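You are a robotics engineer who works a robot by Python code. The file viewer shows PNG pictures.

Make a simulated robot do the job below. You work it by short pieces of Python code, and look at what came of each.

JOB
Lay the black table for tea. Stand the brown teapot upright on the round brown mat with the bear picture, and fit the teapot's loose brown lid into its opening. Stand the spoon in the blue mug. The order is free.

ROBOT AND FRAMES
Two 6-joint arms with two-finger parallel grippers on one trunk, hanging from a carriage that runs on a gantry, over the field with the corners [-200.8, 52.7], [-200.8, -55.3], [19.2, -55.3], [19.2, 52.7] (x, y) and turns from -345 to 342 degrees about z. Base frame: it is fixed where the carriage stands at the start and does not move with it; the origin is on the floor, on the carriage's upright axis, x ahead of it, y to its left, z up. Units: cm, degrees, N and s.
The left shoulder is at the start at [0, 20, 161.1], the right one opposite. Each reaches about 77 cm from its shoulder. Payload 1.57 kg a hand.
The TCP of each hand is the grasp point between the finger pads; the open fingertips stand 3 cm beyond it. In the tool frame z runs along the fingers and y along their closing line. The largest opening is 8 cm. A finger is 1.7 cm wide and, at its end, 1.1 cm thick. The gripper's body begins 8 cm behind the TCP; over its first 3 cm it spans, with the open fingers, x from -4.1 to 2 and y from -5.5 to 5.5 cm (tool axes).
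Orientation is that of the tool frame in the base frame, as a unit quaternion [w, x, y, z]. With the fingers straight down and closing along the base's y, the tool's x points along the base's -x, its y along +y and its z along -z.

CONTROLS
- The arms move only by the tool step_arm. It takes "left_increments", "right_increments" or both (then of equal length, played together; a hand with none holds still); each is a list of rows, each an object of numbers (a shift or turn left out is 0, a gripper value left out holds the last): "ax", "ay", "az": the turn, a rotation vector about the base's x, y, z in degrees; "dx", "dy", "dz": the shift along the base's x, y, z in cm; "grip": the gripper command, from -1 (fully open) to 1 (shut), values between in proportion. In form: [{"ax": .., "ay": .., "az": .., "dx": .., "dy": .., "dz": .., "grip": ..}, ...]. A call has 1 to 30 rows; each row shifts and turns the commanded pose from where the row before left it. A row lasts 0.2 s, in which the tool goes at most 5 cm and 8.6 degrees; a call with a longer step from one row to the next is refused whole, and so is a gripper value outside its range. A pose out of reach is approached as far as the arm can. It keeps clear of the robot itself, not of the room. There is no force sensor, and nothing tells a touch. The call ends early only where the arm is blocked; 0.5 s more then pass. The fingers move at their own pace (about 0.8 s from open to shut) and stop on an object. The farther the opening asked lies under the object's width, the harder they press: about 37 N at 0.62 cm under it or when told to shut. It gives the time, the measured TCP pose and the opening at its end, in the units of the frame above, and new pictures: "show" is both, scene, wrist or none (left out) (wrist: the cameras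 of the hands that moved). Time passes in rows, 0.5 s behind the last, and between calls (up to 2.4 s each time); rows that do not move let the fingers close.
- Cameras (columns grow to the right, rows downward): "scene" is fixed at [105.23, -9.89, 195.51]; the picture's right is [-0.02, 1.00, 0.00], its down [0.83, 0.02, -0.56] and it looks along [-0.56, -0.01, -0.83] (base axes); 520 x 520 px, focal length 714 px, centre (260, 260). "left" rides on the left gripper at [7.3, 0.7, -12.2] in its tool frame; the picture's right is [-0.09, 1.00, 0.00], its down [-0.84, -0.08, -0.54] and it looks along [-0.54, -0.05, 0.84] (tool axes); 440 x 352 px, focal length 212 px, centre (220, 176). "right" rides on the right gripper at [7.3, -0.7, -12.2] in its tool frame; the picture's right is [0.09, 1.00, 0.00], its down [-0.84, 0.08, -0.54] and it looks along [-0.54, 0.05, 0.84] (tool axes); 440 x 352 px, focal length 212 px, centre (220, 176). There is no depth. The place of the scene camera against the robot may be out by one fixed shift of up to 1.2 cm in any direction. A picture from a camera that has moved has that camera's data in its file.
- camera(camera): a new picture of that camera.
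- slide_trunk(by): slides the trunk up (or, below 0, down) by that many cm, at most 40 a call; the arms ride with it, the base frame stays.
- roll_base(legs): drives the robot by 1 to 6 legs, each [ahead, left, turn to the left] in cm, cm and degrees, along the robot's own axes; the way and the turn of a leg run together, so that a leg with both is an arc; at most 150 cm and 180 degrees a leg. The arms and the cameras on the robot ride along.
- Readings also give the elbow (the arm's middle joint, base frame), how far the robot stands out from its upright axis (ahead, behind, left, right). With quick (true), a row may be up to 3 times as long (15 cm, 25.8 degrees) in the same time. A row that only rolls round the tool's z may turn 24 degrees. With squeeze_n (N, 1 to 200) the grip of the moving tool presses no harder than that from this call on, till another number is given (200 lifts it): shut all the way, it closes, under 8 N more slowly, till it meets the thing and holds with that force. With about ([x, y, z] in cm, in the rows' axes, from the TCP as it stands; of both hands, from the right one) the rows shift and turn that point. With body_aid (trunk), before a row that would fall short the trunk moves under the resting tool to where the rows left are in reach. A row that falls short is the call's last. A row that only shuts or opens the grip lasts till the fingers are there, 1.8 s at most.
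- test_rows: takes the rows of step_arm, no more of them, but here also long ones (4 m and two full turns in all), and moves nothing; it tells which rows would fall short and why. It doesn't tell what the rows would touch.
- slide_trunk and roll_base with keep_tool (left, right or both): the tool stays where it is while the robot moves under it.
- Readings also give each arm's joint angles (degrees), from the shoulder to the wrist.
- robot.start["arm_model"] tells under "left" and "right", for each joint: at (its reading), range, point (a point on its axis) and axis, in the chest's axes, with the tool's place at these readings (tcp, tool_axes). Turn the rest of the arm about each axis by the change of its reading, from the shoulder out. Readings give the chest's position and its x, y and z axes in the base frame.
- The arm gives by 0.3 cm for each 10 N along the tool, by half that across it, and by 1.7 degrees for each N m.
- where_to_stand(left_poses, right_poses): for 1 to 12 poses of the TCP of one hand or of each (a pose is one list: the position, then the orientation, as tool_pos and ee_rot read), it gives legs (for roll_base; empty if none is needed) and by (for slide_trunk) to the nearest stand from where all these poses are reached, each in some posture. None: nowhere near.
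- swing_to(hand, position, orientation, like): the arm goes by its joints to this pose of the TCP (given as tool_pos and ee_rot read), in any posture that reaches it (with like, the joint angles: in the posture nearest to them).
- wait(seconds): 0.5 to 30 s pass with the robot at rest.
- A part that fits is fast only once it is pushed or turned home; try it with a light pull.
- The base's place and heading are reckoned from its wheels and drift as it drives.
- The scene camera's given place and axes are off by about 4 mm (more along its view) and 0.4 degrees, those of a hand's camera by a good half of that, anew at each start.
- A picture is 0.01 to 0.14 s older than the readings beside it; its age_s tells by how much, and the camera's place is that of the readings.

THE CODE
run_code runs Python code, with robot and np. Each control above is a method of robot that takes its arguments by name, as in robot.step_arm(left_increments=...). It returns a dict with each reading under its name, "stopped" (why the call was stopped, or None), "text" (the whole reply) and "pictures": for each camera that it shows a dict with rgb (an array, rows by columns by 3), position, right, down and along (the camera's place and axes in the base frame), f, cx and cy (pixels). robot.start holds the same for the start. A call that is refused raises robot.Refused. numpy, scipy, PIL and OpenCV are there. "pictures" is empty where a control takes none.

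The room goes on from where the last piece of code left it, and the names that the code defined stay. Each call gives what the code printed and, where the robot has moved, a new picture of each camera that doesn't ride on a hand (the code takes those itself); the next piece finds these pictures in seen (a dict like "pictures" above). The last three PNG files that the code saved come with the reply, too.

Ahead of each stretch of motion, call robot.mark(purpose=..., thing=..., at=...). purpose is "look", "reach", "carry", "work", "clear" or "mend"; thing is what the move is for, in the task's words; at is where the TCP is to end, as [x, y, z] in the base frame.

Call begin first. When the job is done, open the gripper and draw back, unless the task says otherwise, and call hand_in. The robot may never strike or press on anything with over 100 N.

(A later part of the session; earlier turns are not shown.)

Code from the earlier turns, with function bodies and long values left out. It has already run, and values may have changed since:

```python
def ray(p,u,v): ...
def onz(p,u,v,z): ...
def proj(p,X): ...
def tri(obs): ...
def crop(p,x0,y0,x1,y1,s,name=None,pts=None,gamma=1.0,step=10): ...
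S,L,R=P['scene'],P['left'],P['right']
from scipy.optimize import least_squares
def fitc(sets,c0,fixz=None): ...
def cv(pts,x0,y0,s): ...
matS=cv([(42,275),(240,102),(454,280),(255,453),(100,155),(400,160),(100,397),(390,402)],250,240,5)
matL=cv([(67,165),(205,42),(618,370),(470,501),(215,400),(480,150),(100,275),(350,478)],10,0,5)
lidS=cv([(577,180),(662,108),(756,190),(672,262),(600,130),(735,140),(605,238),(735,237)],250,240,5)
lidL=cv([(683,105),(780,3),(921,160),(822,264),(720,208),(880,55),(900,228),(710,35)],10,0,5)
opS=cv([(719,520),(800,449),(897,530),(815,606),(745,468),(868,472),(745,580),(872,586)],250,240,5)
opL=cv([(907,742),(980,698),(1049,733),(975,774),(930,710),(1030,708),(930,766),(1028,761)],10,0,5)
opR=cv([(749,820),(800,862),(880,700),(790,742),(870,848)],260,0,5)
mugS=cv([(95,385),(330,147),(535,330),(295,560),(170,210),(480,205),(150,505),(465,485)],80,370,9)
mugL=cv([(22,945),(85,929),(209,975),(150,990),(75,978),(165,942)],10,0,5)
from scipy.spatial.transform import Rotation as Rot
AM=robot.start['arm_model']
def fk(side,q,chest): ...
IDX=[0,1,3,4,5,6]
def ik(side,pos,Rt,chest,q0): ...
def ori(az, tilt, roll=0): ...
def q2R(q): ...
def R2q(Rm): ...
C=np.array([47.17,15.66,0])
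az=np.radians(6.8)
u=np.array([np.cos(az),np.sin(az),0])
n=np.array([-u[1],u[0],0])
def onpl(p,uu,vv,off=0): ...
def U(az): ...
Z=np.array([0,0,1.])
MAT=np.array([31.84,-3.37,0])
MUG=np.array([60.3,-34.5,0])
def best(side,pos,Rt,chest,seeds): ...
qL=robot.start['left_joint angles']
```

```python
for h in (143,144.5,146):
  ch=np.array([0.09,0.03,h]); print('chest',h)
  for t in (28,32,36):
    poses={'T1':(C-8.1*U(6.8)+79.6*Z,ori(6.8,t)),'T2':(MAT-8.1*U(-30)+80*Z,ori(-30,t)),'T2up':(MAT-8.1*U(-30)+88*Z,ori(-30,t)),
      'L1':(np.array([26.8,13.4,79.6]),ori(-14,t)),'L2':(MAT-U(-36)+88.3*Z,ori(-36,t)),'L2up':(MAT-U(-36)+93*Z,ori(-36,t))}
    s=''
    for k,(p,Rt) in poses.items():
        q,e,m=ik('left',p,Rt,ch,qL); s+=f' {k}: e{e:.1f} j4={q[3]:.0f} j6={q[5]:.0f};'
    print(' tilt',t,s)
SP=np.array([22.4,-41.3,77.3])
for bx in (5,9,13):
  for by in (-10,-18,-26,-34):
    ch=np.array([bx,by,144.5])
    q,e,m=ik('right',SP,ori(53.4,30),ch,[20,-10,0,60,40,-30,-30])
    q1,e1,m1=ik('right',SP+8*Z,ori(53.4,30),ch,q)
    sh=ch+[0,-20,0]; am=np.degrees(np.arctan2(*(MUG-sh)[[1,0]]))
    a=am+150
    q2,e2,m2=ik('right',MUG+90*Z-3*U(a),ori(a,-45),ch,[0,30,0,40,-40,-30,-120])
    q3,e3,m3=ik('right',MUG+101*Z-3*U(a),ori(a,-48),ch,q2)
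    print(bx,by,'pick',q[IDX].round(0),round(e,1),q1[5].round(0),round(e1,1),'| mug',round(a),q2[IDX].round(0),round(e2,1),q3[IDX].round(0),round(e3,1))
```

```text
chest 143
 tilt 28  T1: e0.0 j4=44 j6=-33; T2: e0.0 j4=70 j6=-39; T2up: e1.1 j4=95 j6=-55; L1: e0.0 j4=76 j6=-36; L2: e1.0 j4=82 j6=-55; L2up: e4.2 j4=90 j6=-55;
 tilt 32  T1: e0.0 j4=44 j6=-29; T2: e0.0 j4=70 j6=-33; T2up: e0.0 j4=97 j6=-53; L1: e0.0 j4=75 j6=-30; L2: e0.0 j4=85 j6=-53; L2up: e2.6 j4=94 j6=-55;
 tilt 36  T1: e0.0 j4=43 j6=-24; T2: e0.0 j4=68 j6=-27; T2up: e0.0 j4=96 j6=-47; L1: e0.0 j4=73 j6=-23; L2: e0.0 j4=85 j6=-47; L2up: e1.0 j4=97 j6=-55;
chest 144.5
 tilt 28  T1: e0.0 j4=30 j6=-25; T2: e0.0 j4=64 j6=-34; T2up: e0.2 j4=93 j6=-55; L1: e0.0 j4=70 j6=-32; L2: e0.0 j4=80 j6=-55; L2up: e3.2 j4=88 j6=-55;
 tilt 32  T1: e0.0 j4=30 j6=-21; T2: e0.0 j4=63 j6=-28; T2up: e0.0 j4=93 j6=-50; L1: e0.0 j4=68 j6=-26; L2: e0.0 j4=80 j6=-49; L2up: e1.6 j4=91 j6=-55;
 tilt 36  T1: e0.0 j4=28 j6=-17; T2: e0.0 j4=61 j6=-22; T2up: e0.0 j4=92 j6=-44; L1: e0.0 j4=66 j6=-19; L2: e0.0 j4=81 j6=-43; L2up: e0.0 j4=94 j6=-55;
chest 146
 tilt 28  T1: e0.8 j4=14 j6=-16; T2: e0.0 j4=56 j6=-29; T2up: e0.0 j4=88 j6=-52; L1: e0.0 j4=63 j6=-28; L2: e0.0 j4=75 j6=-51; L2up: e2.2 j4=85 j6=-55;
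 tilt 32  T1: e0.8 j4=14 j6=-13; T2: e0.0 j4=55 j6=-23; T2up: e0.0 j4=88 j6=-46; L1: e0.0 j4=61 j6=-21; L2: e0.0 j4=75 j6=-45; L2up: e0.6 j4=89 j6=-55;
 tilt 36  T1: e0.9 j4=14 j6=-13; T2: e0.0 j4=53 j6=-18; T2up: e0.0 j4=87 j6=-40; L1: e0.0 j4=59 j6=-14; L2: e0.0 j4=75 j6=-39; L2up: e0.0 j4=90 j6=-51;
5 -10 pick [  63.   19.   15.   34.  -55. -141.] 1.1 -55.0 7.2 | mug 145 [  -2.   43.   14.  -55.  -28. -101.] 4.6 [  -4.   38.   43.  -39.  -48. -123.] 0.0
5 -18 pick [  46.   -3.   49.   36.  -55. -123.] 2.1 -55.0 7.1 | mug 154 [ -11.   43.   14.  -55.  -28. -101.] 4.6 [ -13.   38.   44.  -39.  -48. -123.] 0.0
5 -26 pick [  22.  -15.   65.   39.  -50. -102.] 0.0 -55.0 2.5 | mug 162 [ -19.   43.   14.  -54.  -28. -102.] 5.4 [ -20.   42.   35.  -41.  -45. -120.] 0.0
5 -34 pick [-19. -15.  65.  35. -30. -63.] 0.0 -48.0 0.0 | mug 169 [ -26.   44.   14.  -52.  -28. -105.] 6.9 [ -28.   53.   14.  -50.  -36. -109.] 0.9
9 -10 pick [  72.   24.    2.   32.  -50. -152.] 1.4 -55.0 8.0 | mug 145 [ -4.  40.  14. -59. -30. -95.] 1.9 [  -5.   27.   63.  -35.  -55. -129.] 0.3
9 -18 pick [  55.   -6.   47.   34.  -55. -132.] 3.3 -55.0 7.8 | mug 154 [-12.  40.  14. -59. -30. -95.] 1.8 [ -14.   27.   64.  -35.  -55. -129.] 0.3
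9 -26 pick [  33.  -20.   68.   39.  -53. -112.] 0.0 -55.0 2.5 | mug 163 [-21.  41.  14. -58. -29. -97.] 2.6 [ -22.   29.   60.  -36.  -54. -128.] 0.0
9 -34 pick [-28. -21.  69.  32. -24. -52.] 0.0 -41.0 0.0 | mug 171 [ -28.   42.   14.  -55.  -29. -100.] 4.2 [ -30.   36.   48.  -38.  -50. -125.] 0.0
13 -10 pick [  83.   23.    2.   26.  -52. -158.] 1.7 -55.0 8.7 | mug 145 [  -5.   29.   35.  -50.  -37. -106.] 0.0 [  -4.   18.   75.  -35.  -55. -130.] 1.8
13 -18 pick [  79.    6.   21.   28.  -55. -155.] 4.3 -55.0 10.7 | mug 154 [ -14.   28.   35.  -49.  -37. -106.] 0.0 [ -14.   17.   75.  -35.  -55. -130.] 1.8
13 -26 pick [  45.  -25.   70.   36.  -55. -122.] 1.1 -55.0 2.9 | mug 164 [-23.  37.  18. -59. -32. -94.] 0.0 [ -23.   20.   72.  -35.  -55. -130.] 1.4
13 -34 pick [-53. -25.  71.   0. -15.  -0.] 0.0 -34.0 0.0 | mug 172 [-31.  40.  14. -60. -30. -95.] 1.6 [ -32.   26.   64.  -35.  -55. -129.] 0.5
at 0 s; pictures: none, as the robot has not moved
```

```python
def show(r):
    for k in ('stopped','time_s','left_tool_pos','left_ee_rot','left_grip_width','left_joint angles','right_tool_pos','right_ee_rot','right_grip_width','right_joint angles','chest position','robot x, y, heading'):
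        if k in r: print(k,r[k])
def snap(c,name=None,s=2,gamma=0.75):
    rr=robot.camera(camera=c); p=rr['pictures'][c]
    if name:
        h,w=p['rgb'].shape[:2]; crop(p,0,0,w,h,s,name,gamma=gamma,step=20)
    return p
G1=C-8.15*U(6.8)+79.6*Z
robot.mark(purpose='reach',thing='brown teapot',at=G1.round(1).tolist())
r=robot.slide_trunk(by=-17.2); show(r)
L1=snap('left','a.png',3)
```

```text
stopped None
time_s 2.5
left_tool_pos [22.85, 19.92, 86.16]
left_ee_rot [0.248, 0.0, 0.969, 0.0]
left_grip_width 8.0
left_joint angles [0.0, -25.0, 0.0, 100.5, 0.1, -46.7, -0.1]
right_tool_pos [41.14, -20.19, 86.16]
right_ee_rot [0.0, 0.0, 1.0, 0.001]
right_grip_width 8.0
right_joint angles [0.5, 45.1, 0.0, 9.8, 0.0, -54.8, -0.5]
chest position [-0.04, -0.0, 143.8]
robot x, y, heading [-0.05, -0.35, -0.0]
at 3 s; pictures: scene, a.png
```

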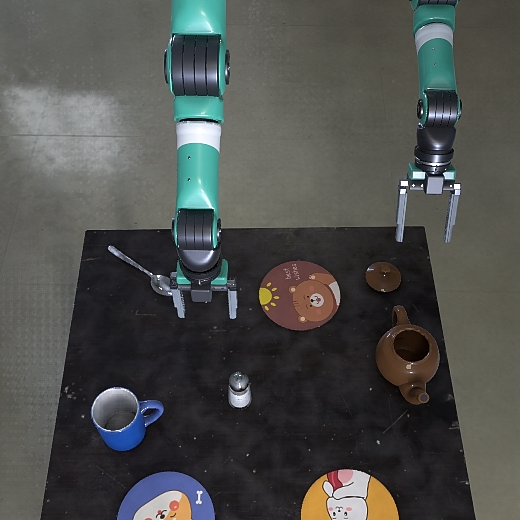

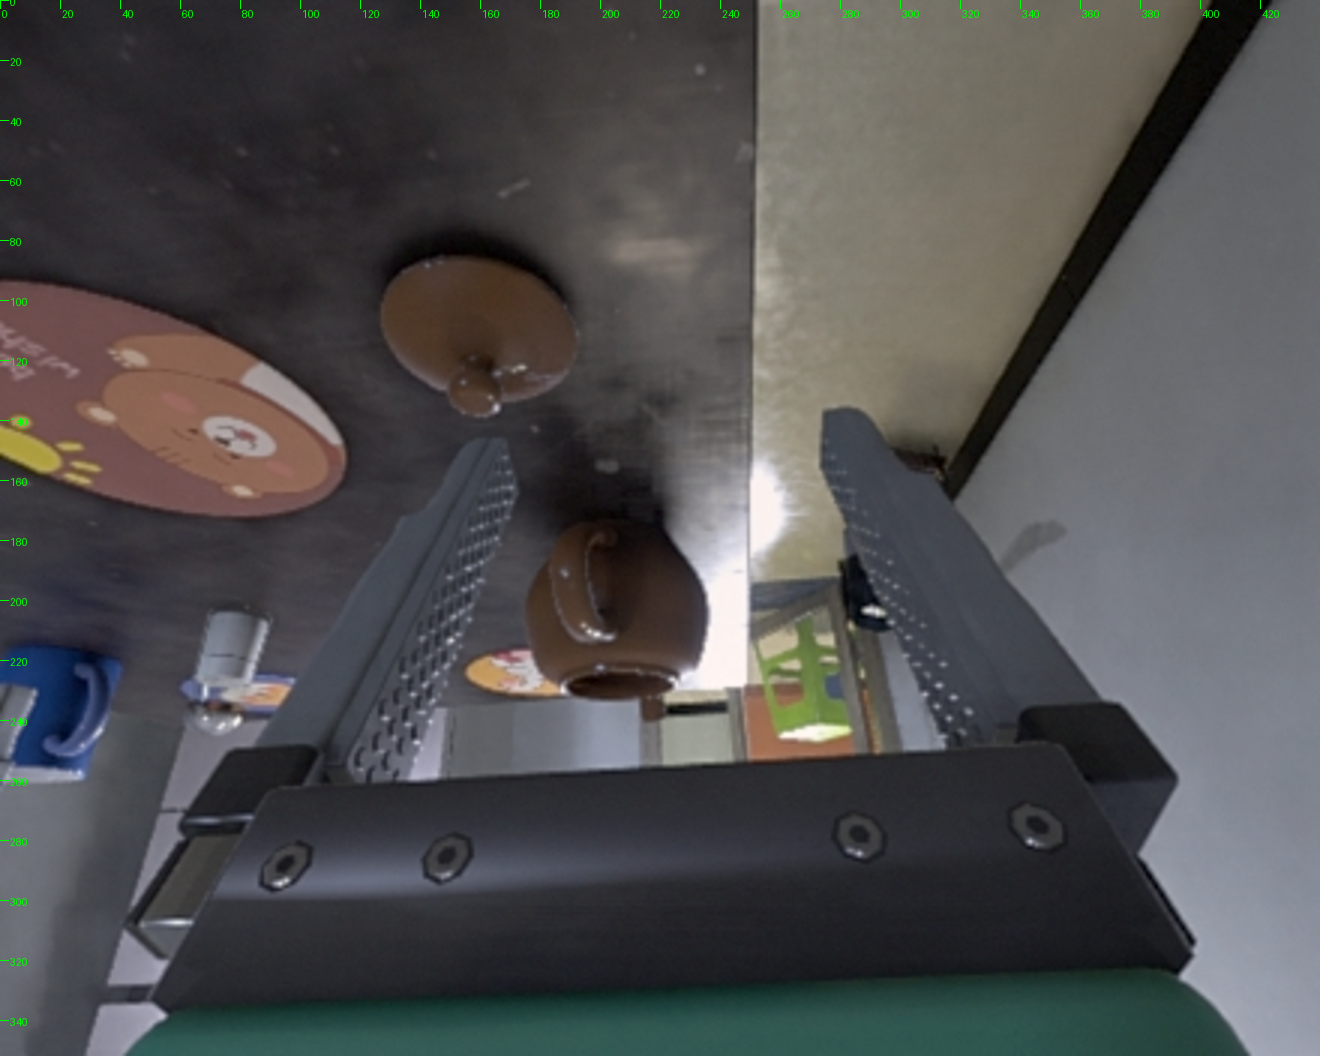

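```python
from scipy.interpolate import PchipInterpolator
from scipy.spatial.transform import Slerp
last=r
def cur(side): return np.array(last[side+'_tool_pos'],float), q2R(last[side+'_ee_rot'])
def gw(w): return float(np.clip(1-w/4,-1,1))
def mkpath(p0,R0,wps,vmax=3.5,wmax=7,n=None,ease=0.7):
    # wps: list of (pos,R); smooth path through them, eased at both ends
    ps=np.array([p0]+[w[0] for w in wps]); Rs=Rot.from_matrix([R0]+[w[1] for w in wps])
    seg=[max(np.linalg.norm(ps[i+1]-ps[i])/vmax,np.degrees((Rs[i+1]*Rs[i].inv()).magnitude())/wmax,1e-3) for i in range(len(wps))]
    T=np.r_[0,np.cumsum(seg)]
    f=PchipInterpolator(T,ps) if len(wps)>1 else (lambda t: ps[0]+np.outer(t/T[-1],ps[1]-ps[0]))
    sl=Slerp(T,Rs)
    if n is None: n=max(2,int(np.ceil(T[-1]*(1+0.5*ease))))
    s=np.linspace(0,1,n+1); s=(1-ease)*s+ease*(3*s**2-2*s**3)
    t=np.clip(s*T[-1],0,T[-1])
    return f(t),sl(t)
def torows(ps,Rs,grip=None):
    rows=[]
    for i in range(len(ps)-1):
        d=ps[i+1]-ps[i]; a=np.degrees((Rs[i+1]*Rs[i].inv()).as_rotvec())
        row=dict(dx=float(d[0]),dy=float(d[1]),dz=float(d[2]),ax=float(a[0]),ay=float(a[1]),az=float(a[2]))
        if grip is not None:
            g=grip(i,len(ps)-1) if callable(grip) else grip
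            if g is not None: row['grip']=g
        rows.append(row)
    return rows
def plan(side,wps,grip=None,start=None,**k):
    p0,R0=start if start is not None else cur(side)
    return torows(*mkpath(p0,R0,wps,**k),grip)
def go(**k):
    global last
    last=robot.step_arm(**k); show(last); return last
RG=ori(6.8,28)
pre=G1-7.5*RG[:,2]
rows=plan('left',[(pre,RG)],grip=gw(4.5))
print(len(rows),robot.test_rows(left_increments=rows+plan('left',[(G1,RG)],start=(pre,RG)))['text'])
go(left_increments=rows)
L2=snap('left','a.png',3,0.6)
```

```text
6 every row is in reach
stopped None
time_s 4.3
left_tool_pos [35.89, 14.33, 86.23]
left_ee_rot [0.241, -0.059, 0.969, 0.015]
left_grip_width 4.49
left_joint angles [-15.5, 0.9, 0.0, 78.4, -12.8, -54.0, 27.6]
right_tool_pos [41.11, -20.18, 86.14]
right_ee_rot [0.0, 0.0, 1.0, 0.001]
right_grip_width 8.0
right_joint angles [0.5, 45.1, 0.0, 9.7, 0.0, -54.8, -0.5]
chest position [-0.05, -0.0, 143.8]
robot x, y, heading [-0.05, -0.35, -0.0]
at 4 s; pictures: scene, a.png
```

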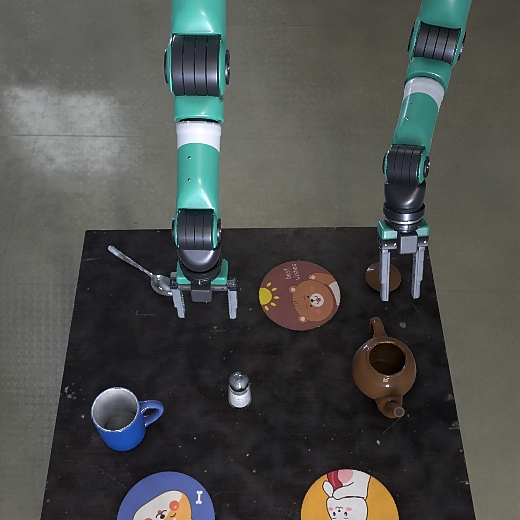

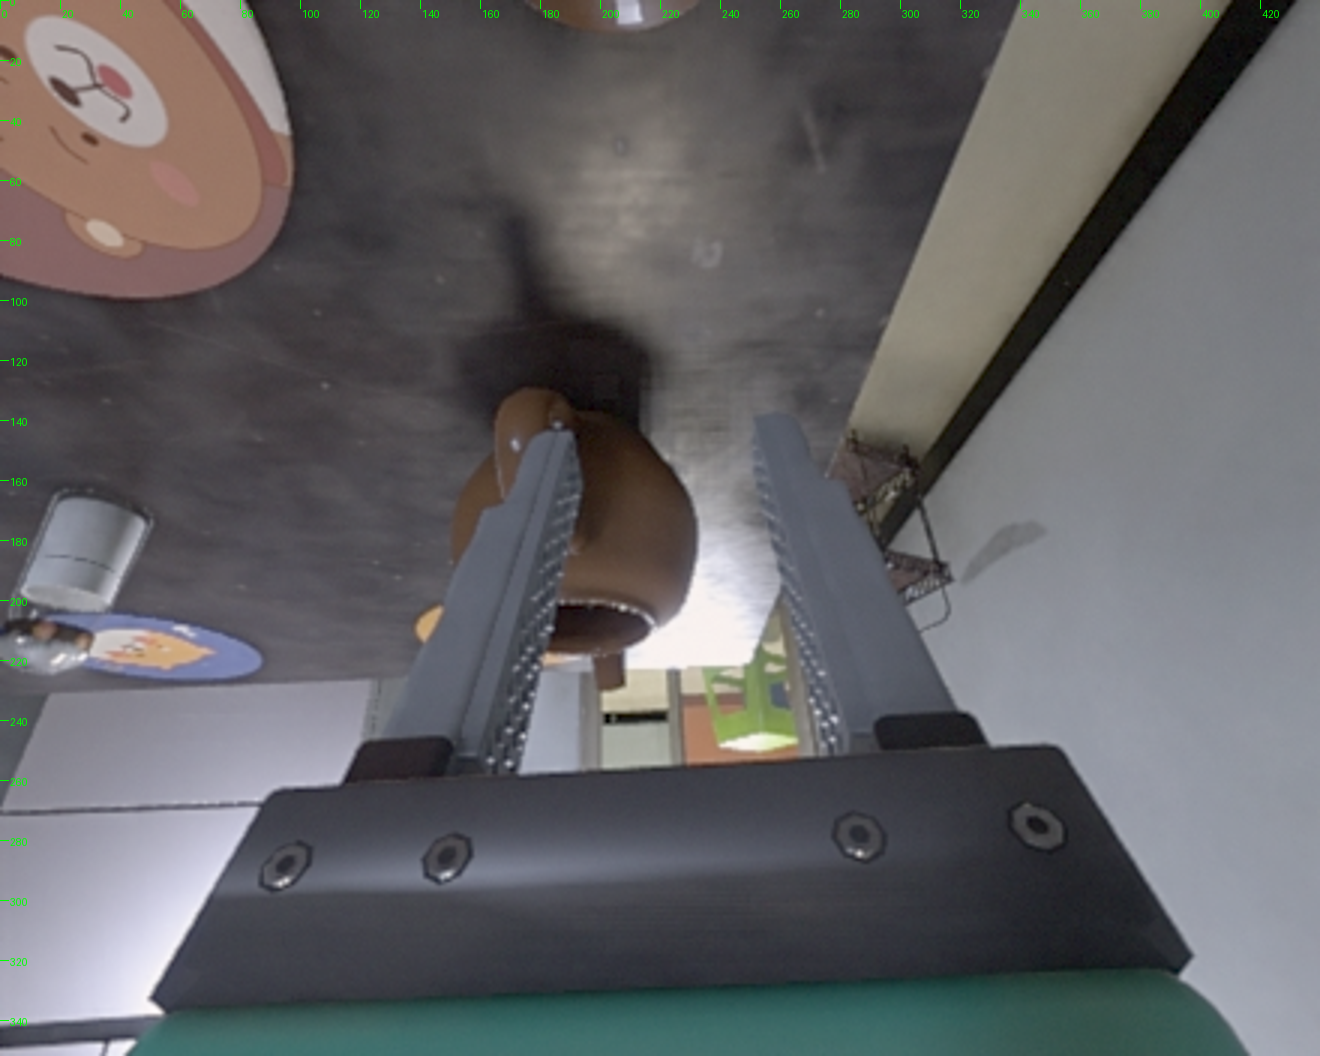

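```python
S2=snap('scene'); L2b=snap('left')
print(np.abs(S2['rgb'].astype(int)-seen['scene']['rgb'])[300:430,340:450].mean(), np.abs(L2b['rgb'].astype(int)-L2['rgb'])[120:240,140:240].mean())
crop(S2,340,305,430,425,9,'a.png',gamma=0.6)
crop(L2b,140,115,245,240,8,'b.png',gamma=0.5)
R2=snap('right','c.png',2)
```

```text
0.8146153846153846 3.5400555555555555
at 4 s; pictures: a.png, b.png, c.png
```

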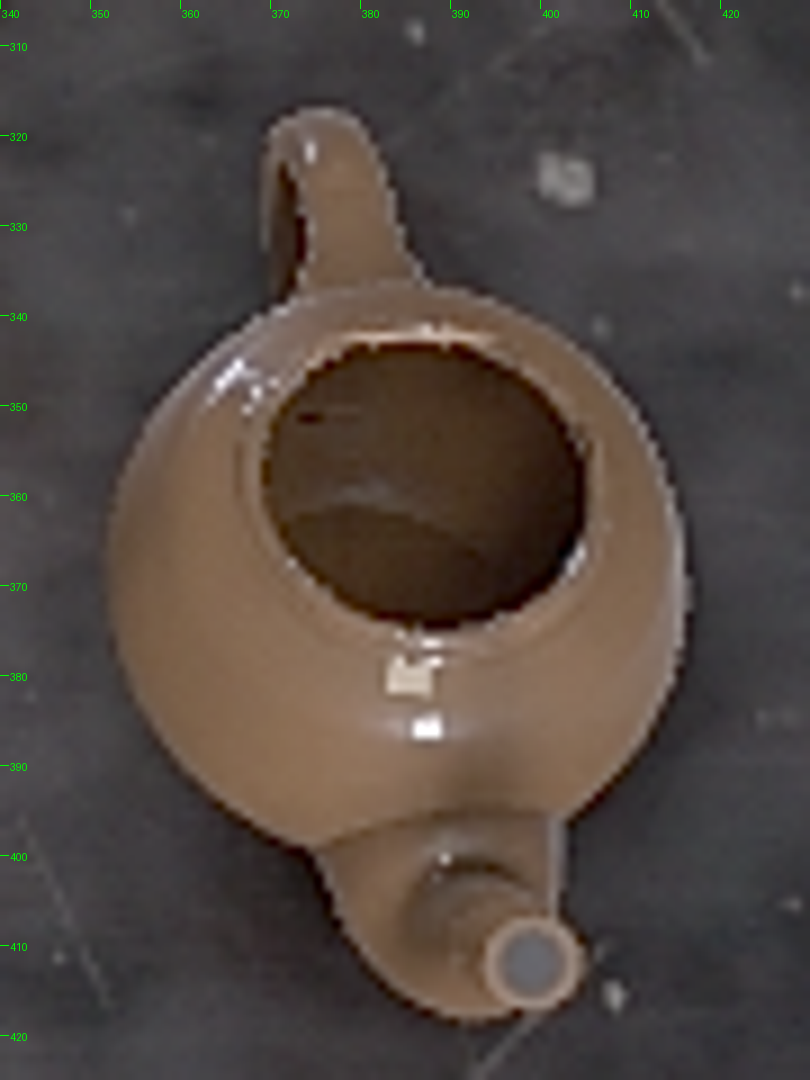

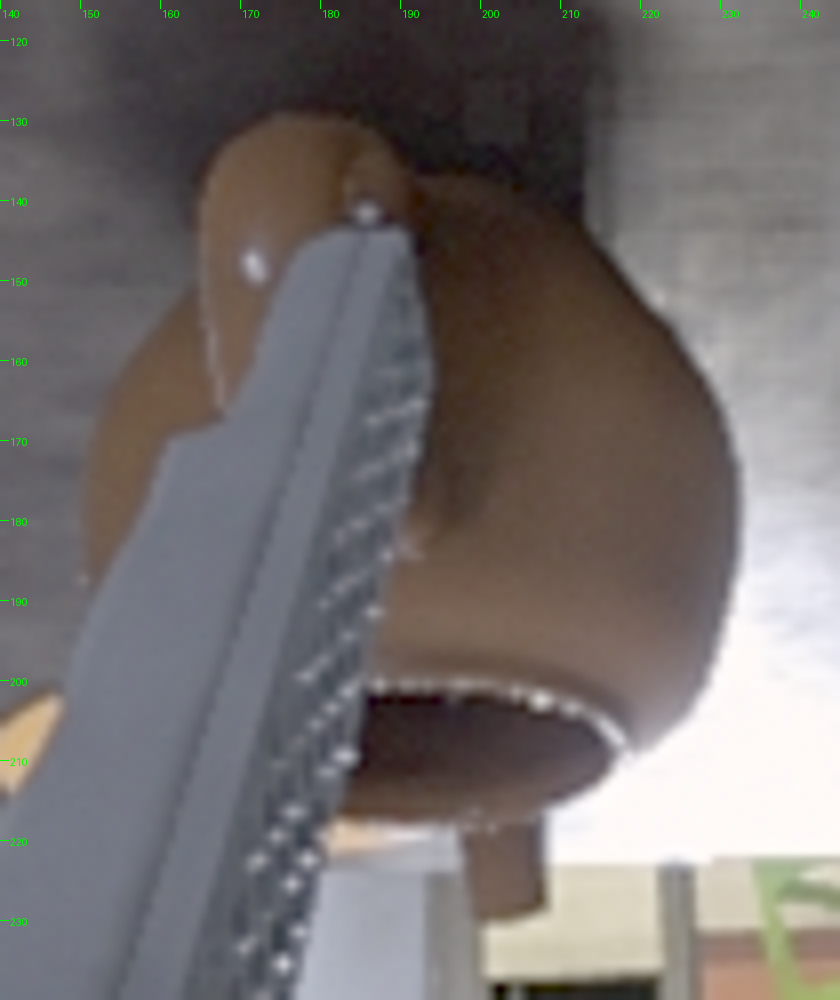

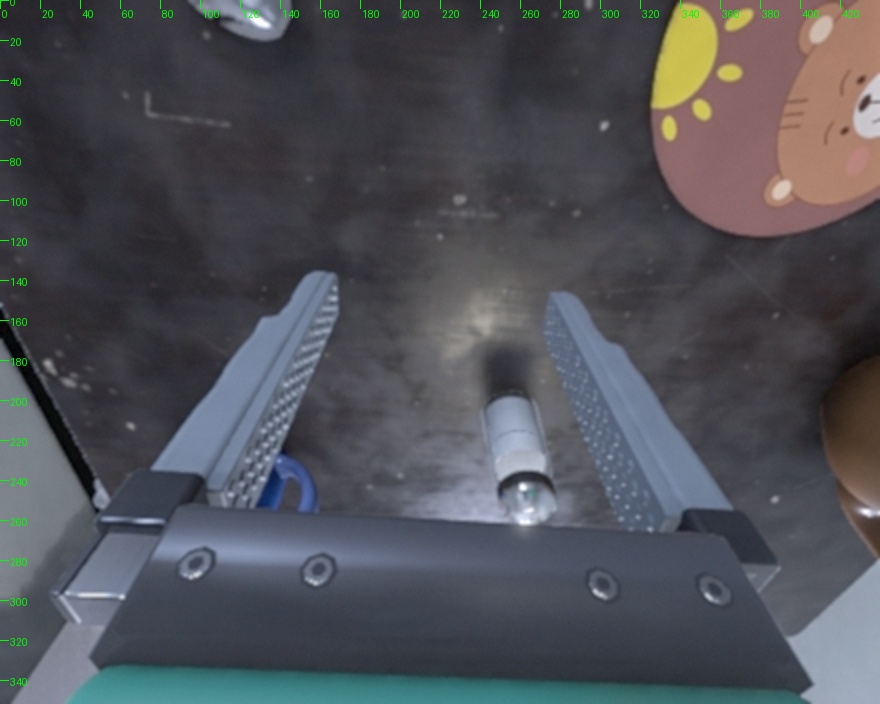

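```python
def darkfit(p,box,thr,z,ret=False):
    import cv2
    x0,y0,x1,y1=box; s=8
    a=cv2.resize(p['rgb'][y0:y1,x0:x1].astype(np.float32),None,fx=s,fy=s,interpolation=cv2.INTER_CUBIC)
    return a
o_old=onz(S,360+465/9,295+457/9,83.7); o_new=onz(S2,340+425/9,305+485/9,83.7)
s_old=onz(S,360+574/9,295+926/9,83.6); s_new=onz(S2,340+533/9,305+963/9,83.6)
h_old=onz(S,360+345/9,295+92/9,81.3); h_new=onz(S2,340+320/9,305+108/9,81.3)
for a in (o_old,o_new,s_old,s_new,h_old,h_new): print(a.round(2))
for s_,o_,h_ in ((s_old,o_old,h_old),(s_new,o_new,h_new)):
    print(np.degrees(np.arctan2(*(s_-o_)[[1,0]])),np.degrees(np.arctan2(*(s_-h_)[[1,0]])))
print('spout',tri([(S2,340+533/9,305+963/9),(L2b,140+510/8,115+915/8)]))
print('open',tri([(S2,340+425/9,305+485/9),(L2b,195.5,209.3)]))
# handle seen from the hand camera
for z in (79,79.5,80,80.5): print(z,onz(L2b,140+275/8,115+200/8,z).round(2), onz(L2b,140+310/8,115+112/8,z).round(2))
# check of the hand camera on the finger tips
p,Rm=cur('left'); w=last['left_grip_width']
for sy in(-1,1):
    print([proj(L2b,p+Rm@np.array([sx*.85,sy*w/2,3])).round(1) for sx in (1,-1)])
print('nose',proj(L2b,[33.1,-0.8,75.0]),'seen',65/3,92/3,' ear2',proj(L2b,[37.25,-2.65,75.0]),'seen',104/3,233/3)
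print('nose',tri([(L2,65/3,92/3),(R2,865/2,103/2),(R,343.2,46.6),(L,101.6,68.8)]),'ear2',tri([(L2,104/3,233/3),(R2,781/2,190/2),(L,104.6,89.4),(R,323.4,73.4)]))
crop(L2b,160,120,290,200,8,'b.png',gamma=0.7,pts=[proj(L2b,p+Rm@np.array([sx*.85,sy*w/2,3])) for sx in (1,-1) for sy in (1,-1)])
```

```text
[47.24 15.45 83.7 ]
[49.86 10.98 83.7 ]
[56.9  16.54 83.6 ]
[59.48 12.21 83.6 ]
[37.65 14.35 81.3 ]
[40.23  9.96 81.3 ]
6.422940036261461 6.470426293188326
7.2933471034390545 6.655009703001498
spout (array([59.54, 12.37, 83.76]), [0.19, 0.19])
open (array([49.9 , 11.37, 83.74]), [0.4, 0.4])
79 [41.82  9.98 79.  ] [40.11 10.66 79.  ]
79.5 [41.2 10.1 79.5] [39.56 10.76 79.5 ]
80 [40.59 10.22 80.  ] [39.   10.86 80.  ]
80.5 [39.97 10.34 80.5 ] [38.45 10.96 80.5 ]
[array([190.3, 141. ]), array([193.9, 160.4])]
[array([249. , 135.8]), array([249.5, 155.7])]
nose [19.15749933 28.27735499] seen 21.666666666666668 30.666666666666668  ear2 [33.2794678  76.61028987] seen 34.666666666666664 77.66666666666667
nose (array([33.12, -0.76, 74.99]), [0.15, 0.13, 0.12, 0.1]) ear2 (array([37.25, -2.61, 74.99]), [0.11, 0.16, 0.13, 0.1])
at 4 s; pictures: b.png
```

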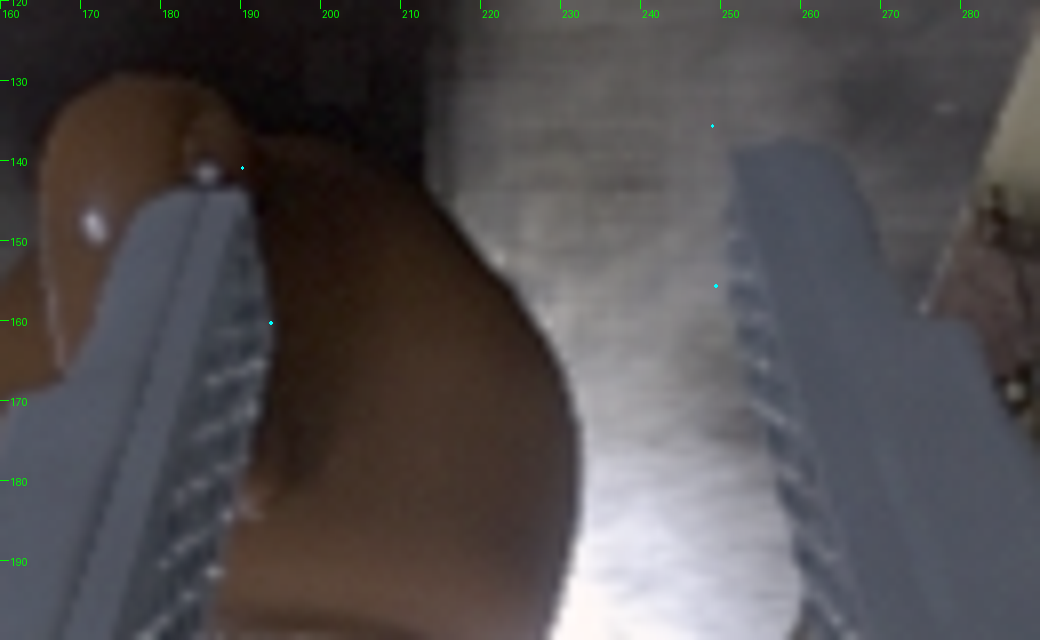

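```python
C=np.array([49.77,11.3,0]); G1=C-8.15*U(6.8)+79.6*Z
rows=plan('left',[(G1-5.5*RG[:,2],RG),(G1,RG)],vmax=2)
print(robot.test_rows(left_increments=rows)['text'])
for h in (143.8,142.8,142,141.3):
  ch=np.array([0,0,h])
  for t in (28,33,38):
    poses={'T1':(G1,ori(6.8,t)),'T1up':(G1+3*Z,ori(6.8,t)),'T2up':(MAT-8.1*U(-20)+83*Z,ori(-20,t)),'T2out':(MAT-13*U(-20)+86*Z,ori(-20,t)),
      'L1':(np.array([26.8,13.4,79.6]),ori(-14,t)),'L2':(MAT-U(-36)+88.3*Z,ori(-36,t)),'L2up':(MAT-U(-36)+91*Z,ori(-36,t))}
    s=''
    for k,(p,Rt) in poses.items():
        q,e,m=ik('left',p,Rt,ch,qL); s+=f' {k}: e{e:.1f} {q[3]:.0f} {q[5]:.0f};'
    print(h,t,s)
```

```text
left hand would fall short: row 8 (row 8: the arm is stretched; short by 0.9 cm and 0.0 degrees; the last pose is in reach with the trunk moved by -5.0 cm; with body_aid the robot looks for a place from which the rows are in reach)
143.8 28  T1: e1.0 14 -22; T1up: e0.0 40 -37; T2up: e0.0 77 -49; T2out: e0.7 92 -55; L1: e0.0 73 -34; L2: e0.4 81 -55; L2up: e2.3 85 -55;
143.8 33  T1: e1.0 14 -19; T1up: e0.0 41 -33; T2up: e0.0 76 -43; T2out: e0.0 92 -53; L1: e0.0 71 -26; L2: e0.0 83 -50; L2up: e0.4 90 -55;
143.8 38  T1: e1.1 14 -18; T1up: e0.0 40 -28; T2up: e0.0 74 -38; T2out: e0.0 90 -49; L1: e0.0 68 -17; L2: e0.0 82 -42; L2up: e0.0 91 -49;
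142.8 28  T1: e0.3 14 -23; T1up: e0.0 47 -41; T2up: e0.0 80 -51; T2out: e1.3 95 -55; L1: e0.0 77 -37; L2: e1.1 83 -55; L2up: e3.0 87 -55;
142.8 33  T1: e0.2 14 -20; T1up: e0.0 48 -37; T2up: e0.0 79 -46; T2out: e0.1 95 -55; L1: e0.0 75 -29; L2: e0.0 86 -52; L2up: e1.0 91 -55;
142.8 38  T1: e0.3 14 -18; T1up: e0.0 47 -32; T2up: e0.0 78 -41; T2out: e0.0 93 -51; L1: e0.0 73 -20; L2: e0.0 86 -45; L2up: e0.0 93 -51;
142 28  T1: e0.0 28 -30; T1up: e0.0 51 -44; T2up: e0.0 83 -53; T2out: e1.8 96 -55; L1: e0.0 80 -39; L2: e1.7 84 -55; L2up: e3.5 88 -55;
142 33  T1: e0.0 30 -27; T1up: e0.0 52 -40; T2up: e0.0 82 -48; T2out: e0.5 97 -55; L1: e0.0 78 -31; L2: e0.0 88 -54; L2up: e1.6 93 -55;
142 38  T1: e0.0 28 -23; T1up: e0.0 52 -35; T2up: e0.0 80 -43; T2out: e0.0 96 -53; L1: e0.0 76 -22; L2: e0.0 88 -47; L2up: e0.0 96 -53;
141.3 28  T1: e0.0 36 -35; T1up: e0.0 55 -47; T2up: e0.0 85 -55; T2out: e2.2 98 -55; L1: e0.0 82 -41; L2: e2.2 85 -55; L2up: e4.0 90 -55;
141.3 33  T1: e0.0 37 -31; T1up: e0.0 56 -42; T2up: e0.0 85 -49; T2out: e0.9 99 -55; L1: e0.0 81 -33; L2: e0.2 90 -55; L2up: e2.0 94 -55;
141.3 38  T1: e0.0 36 -26; T1up: e0.0 55 -37; T2up: e0.0 83 -44; T2out: e0.0 98 -54; L1: e0.0 79 -24; L2: e0.0 90 -48; L2up: e0.0 97 -55;
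at 4 s; pictures: scene
```

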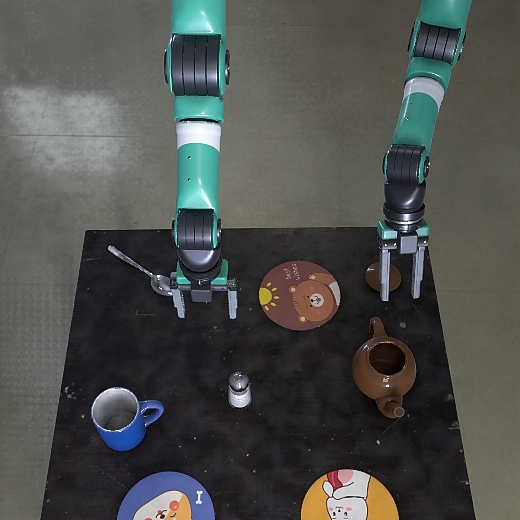

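```python
RG=ori(6.8,30); G1=C-8.25*U(6.8)+79.6*Z
robot.mark(purpose='reach',thing='brown teapot',at=G1.round(1).tolist())
last=robot.slide_trunk(by=-1.8); print(last['left_tool_pos'],last['chest position'])
W1=G1-6.0*RG[:,2]
rows=plan('left',[(np.array([36.9,10.9,84.6]),RG),(W1,RG)],vmax=2)
t=robot.test_rows(left_increments=rows+plan('left',[(G1,RG)],start=(W1,RG)))['text']; print(t)
if 'every row' in t:
    go(left_increments=rows)
    L3=snap('left')
    hp=[C-r_*U(6.8)+z_*Z for r_,z_ in [(9.7,80.2),(9.3,81.4),(8.2,82.3),(6.5,82.6),(9.3,79),(8,77.6)]]
    crop(L3,150,90,300,260,6,'a.png',gamma=0.55,pts=proj(L3,hp)+[1,2.3])
```

```text
[35.89, 14.31, 84.23] [-0.01, 0.05, 142.16]
every row is in reach
stopped None
time_s 6.7
left_tool_pos [38.4, 9.95, 84.84]
left_ee_rot [0.259, -0.058, 0.964, 0.014]
left_grip_width 4.49
left_joint angles [-22.6, 7.5, 0.0, 70.4, -18.0, -52.6, 37.3]
right_tool_pos [41.09, -20.32, 84.37]
right_ee_rot [0.0, 0.0, 1.0, 0.001]
right_grip_width 8.0
right_joint angles [0.5, 44.9, 0.0, 10.2, 0.0, -55.1, -0.5]
chest position [-0.01, 0.05, 142.16]
robot x, y, heading [-0.05, -0.35, -0.0]
at 7 s; pictures: scene, a.png
```

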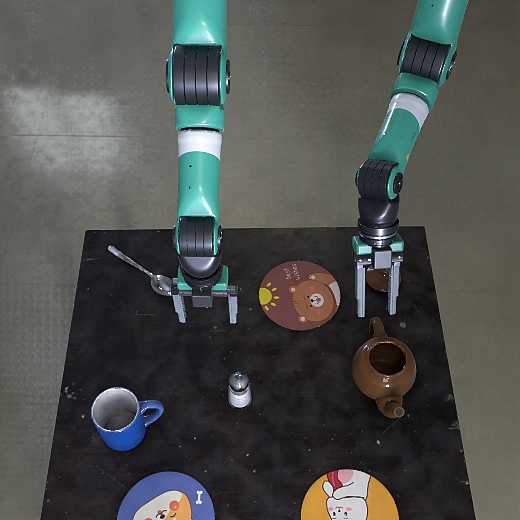

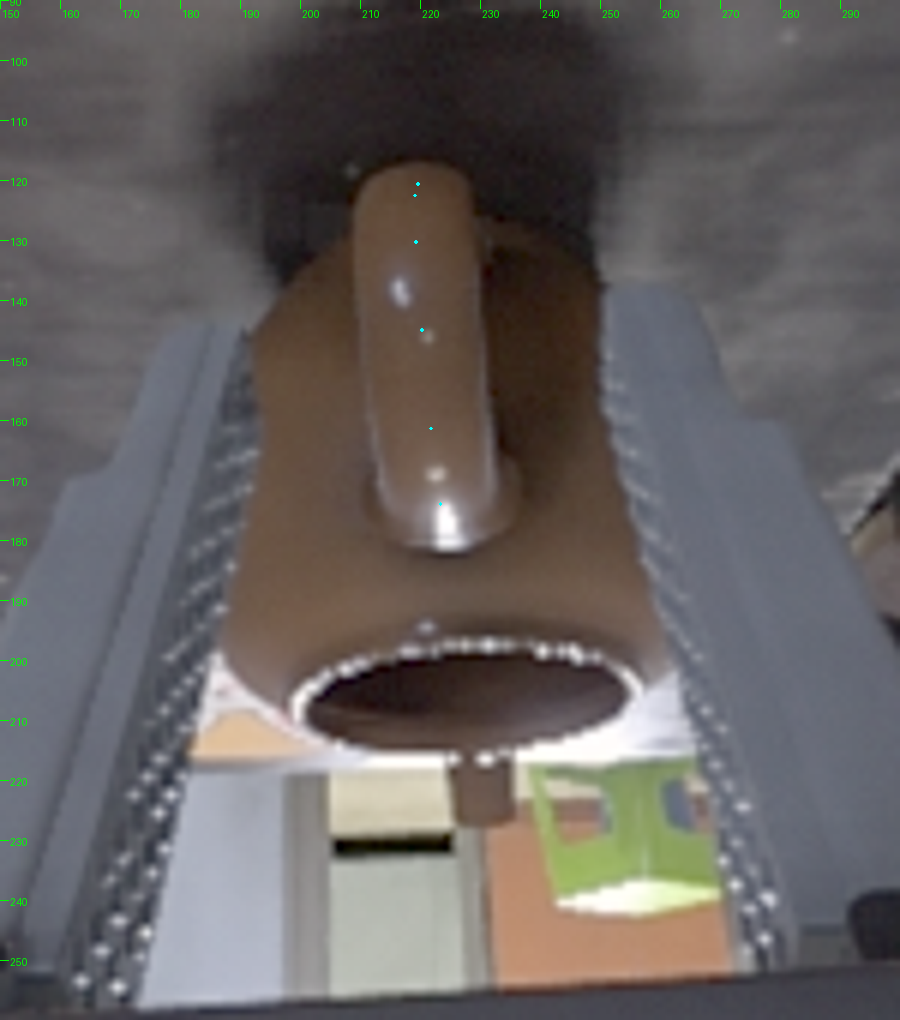

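```python
rows=plan('left',[(G1,RG)],vmax=2,grip=gw(3.2))+[dict(grip=1.0)]
go(left_increments=rows)
L4=snap('left','a.png',2,0.6)
```

```text
stopped None
time_s 8.8
left_tool_pos [41.73, 10.22, 79.63]
left_ee_rot [0.259, -0.054, 0.964, 0.014]
left_grip_width 1.69
left_joint angles [-19.8, 24.3, 0.0, 28.7, -27.8, -28.5, 48.1]
right_tool_pos [41.1, -20.32, 84.38]
right_ee_rot [0.0, 0.0, 1.0, 0.001]
right_grip_width 8.0
right_joint angles [0.5, 44.8, 0.0, 10.3, 0.0, -55.1, -0.5]
chest position [-0.01, 0.05, 142.16]
robot x, y, heading [-0.05, -0.35, -0.0]
at 9 s; pictures: scene, a.png
```

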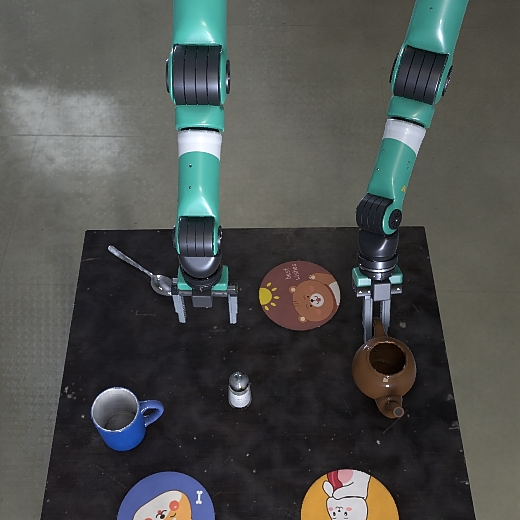

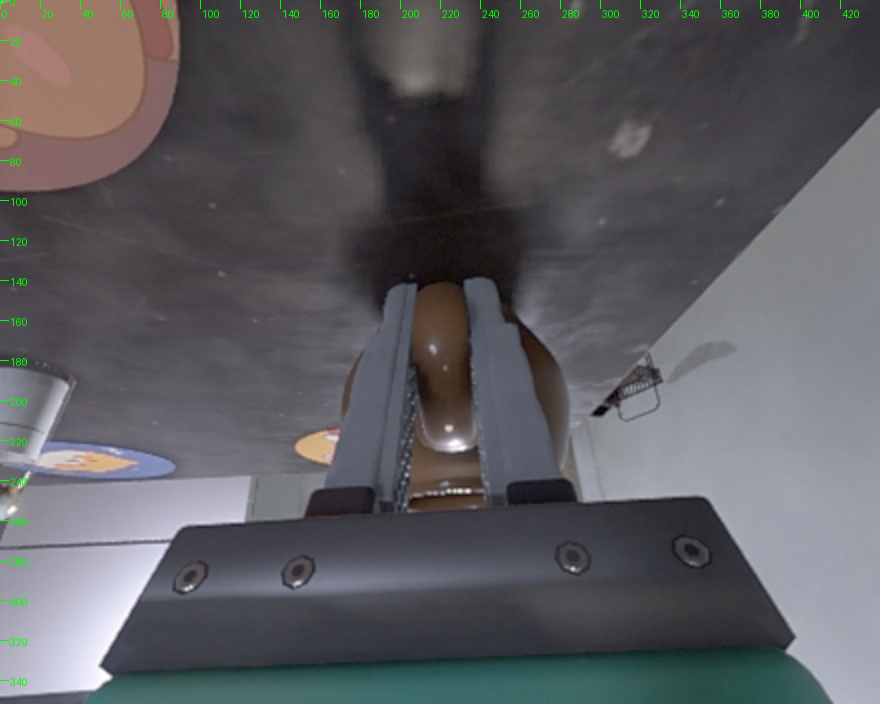

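```python
print('table',tri([(L4,315,69.5),(L2,235.3,84.5),(L1,202.3,155),(L,202,82.2),(R,424,88.3)]))
pG,RGm=cur('left')
off=C-pG*np.array([1,1,0])   # teapot axis from the TCP
Rz=Rot.from_euler('z',-26.8,degrees=True).as_matrix()
MAT=np.array([31.87,-3.33,0])
RP=Rz@RGm; PP=MAT-Rz@off+pG[2]*Z
print(PP)
def Rpart(f): return Rot.from_euler('z',-26.8*f,degrees=True).as_matrix()@RGm
d=PP-pG
wps=[(pG+0.04*d+2.4*Z,Rpart(0.03)),(pG+0.5*d+3.3*Z,Rpart(0.5)),(PP-0.03*d+2.6*Z,Rpart(0.98)),(PP+1.7*Z,RP)]
rows=plan('left',wps,vmax=2.4)
t=robot.test_rows(left_increments=rows)['text']; print(len(rows),t)
if 'every row' in t:
    robot.mark(purpose='carry',thing='brown teapot',at=(PP+0.3*Z).round(1).tolist())
    go(left_increments=rows)
    L5=snap('left','a.png',2,0.6); R5=snap('right','b.png',2,0.6); S5=snap('scene')
    crop(S5,230,200,370,360,6,'c.png',gamma=0.7)
```

```text
table (array([38.05, 16.49, 74.67]), [0.11, 0.19, 0.2, 0.11, 0.16])
[24.20666228 -0.66893726 79.63      ]
13 every row is in reach
stopped None
time_s 13.2
left_tool_pos [24.32, -0.73, 81.5]
left_ee_rot [0.254, 0.169, 0.951, -0.046]
left_grip_width 1.67
left_joint angles [-50.6, -5.5, 0.0, 77.1, -20.2, -47.2, 41.2]
right_tool_pos [41.08, -20.32, 84.37]
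right_ee_rot [0.0, 0.0, 1.0, 0.001]
right_grip_width 8.0
right_joint angles [0.5, 44.8, 0.0, 10.3, 0.0, -55.1, -0.5]
chest position [-0.02, 0.05, 142.16]
robot x, y, heading [-0.05, -0.35, -0.0]
at 13 s; pictures: scene, a.png, b.png, c.png
```

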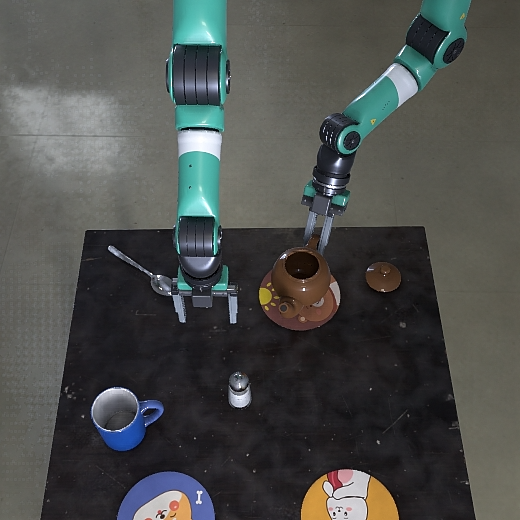

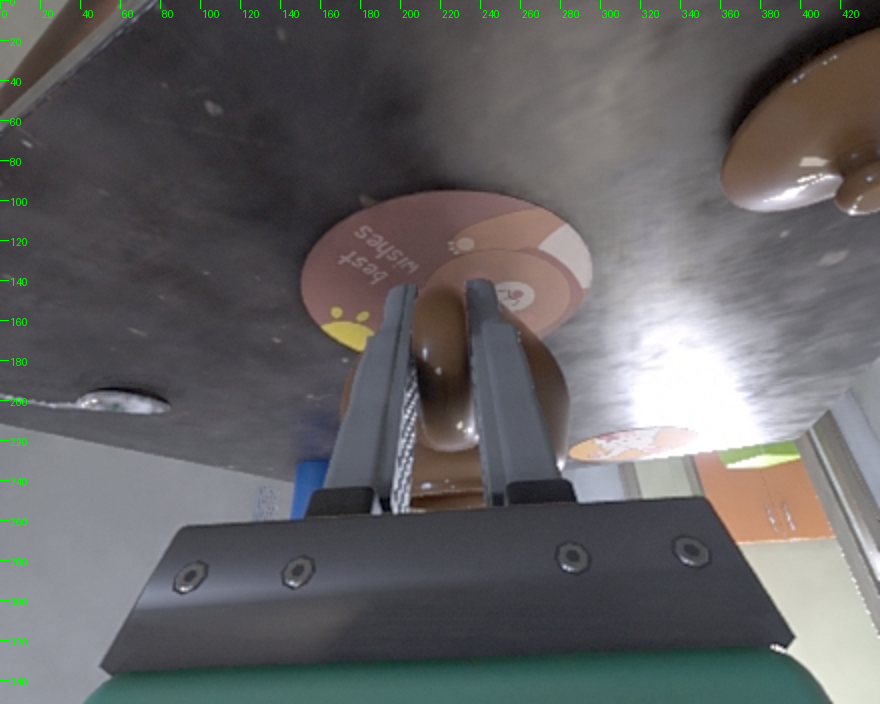

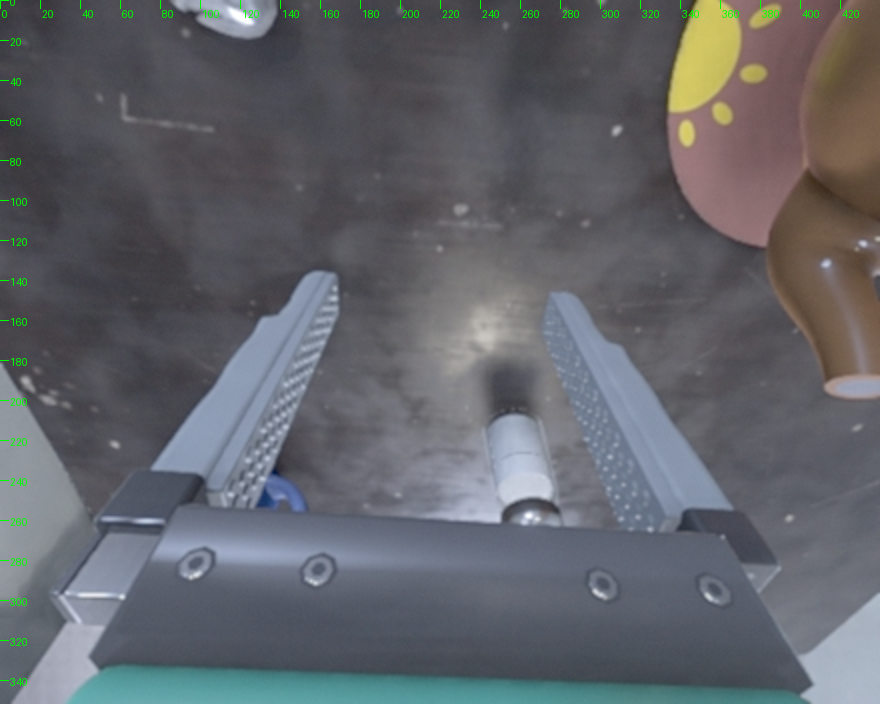

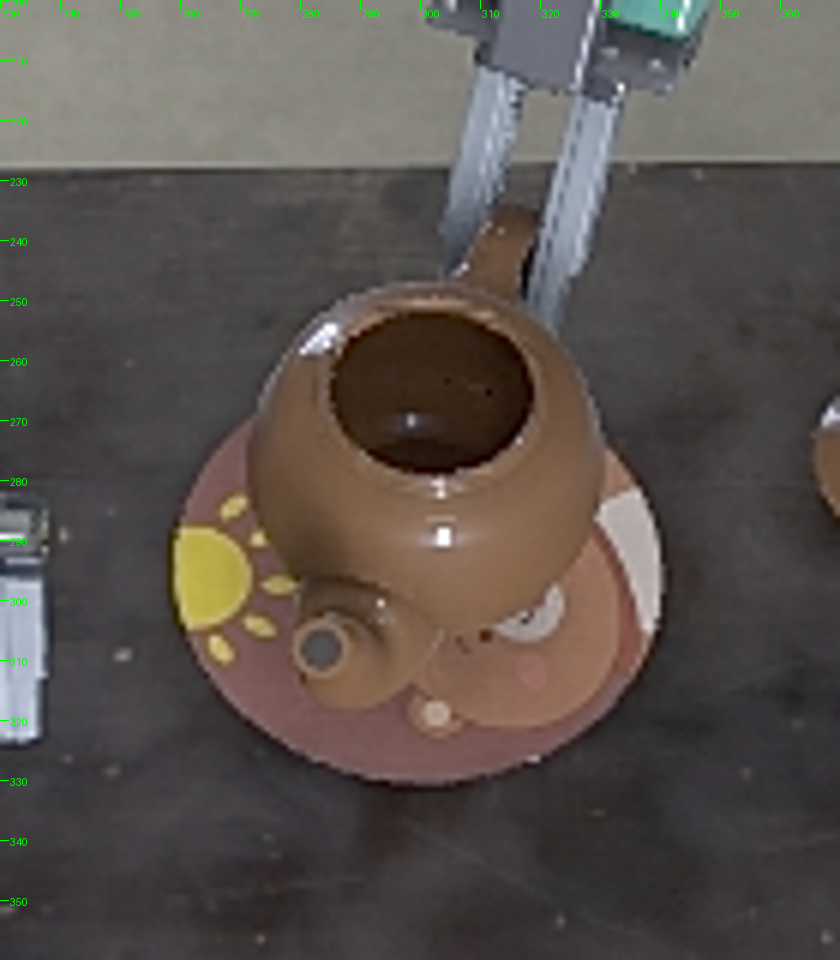

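```python
print('spout',tri([(S5,230+323/6,200+647/6),(R5,428.5,193)]), 'open',onz(S5,230+432/6,200+390/6,85.5).round(2))
crop(L1,120,75,200,145,11,'a.png',gamma=0.55)
crop(L5,350,5,440,115,9,'b.png',gamma=0.55)
crop(S5,360,255,406,298,18,'c.png',gamma=0.6)
```

```text
spout (array([40.93, -6.87, 85.42]), [0.12, 0.12]) open [31.86 -3.6  85.5 ]
at 13 s; pictures: a.png, b.png, c.png
```

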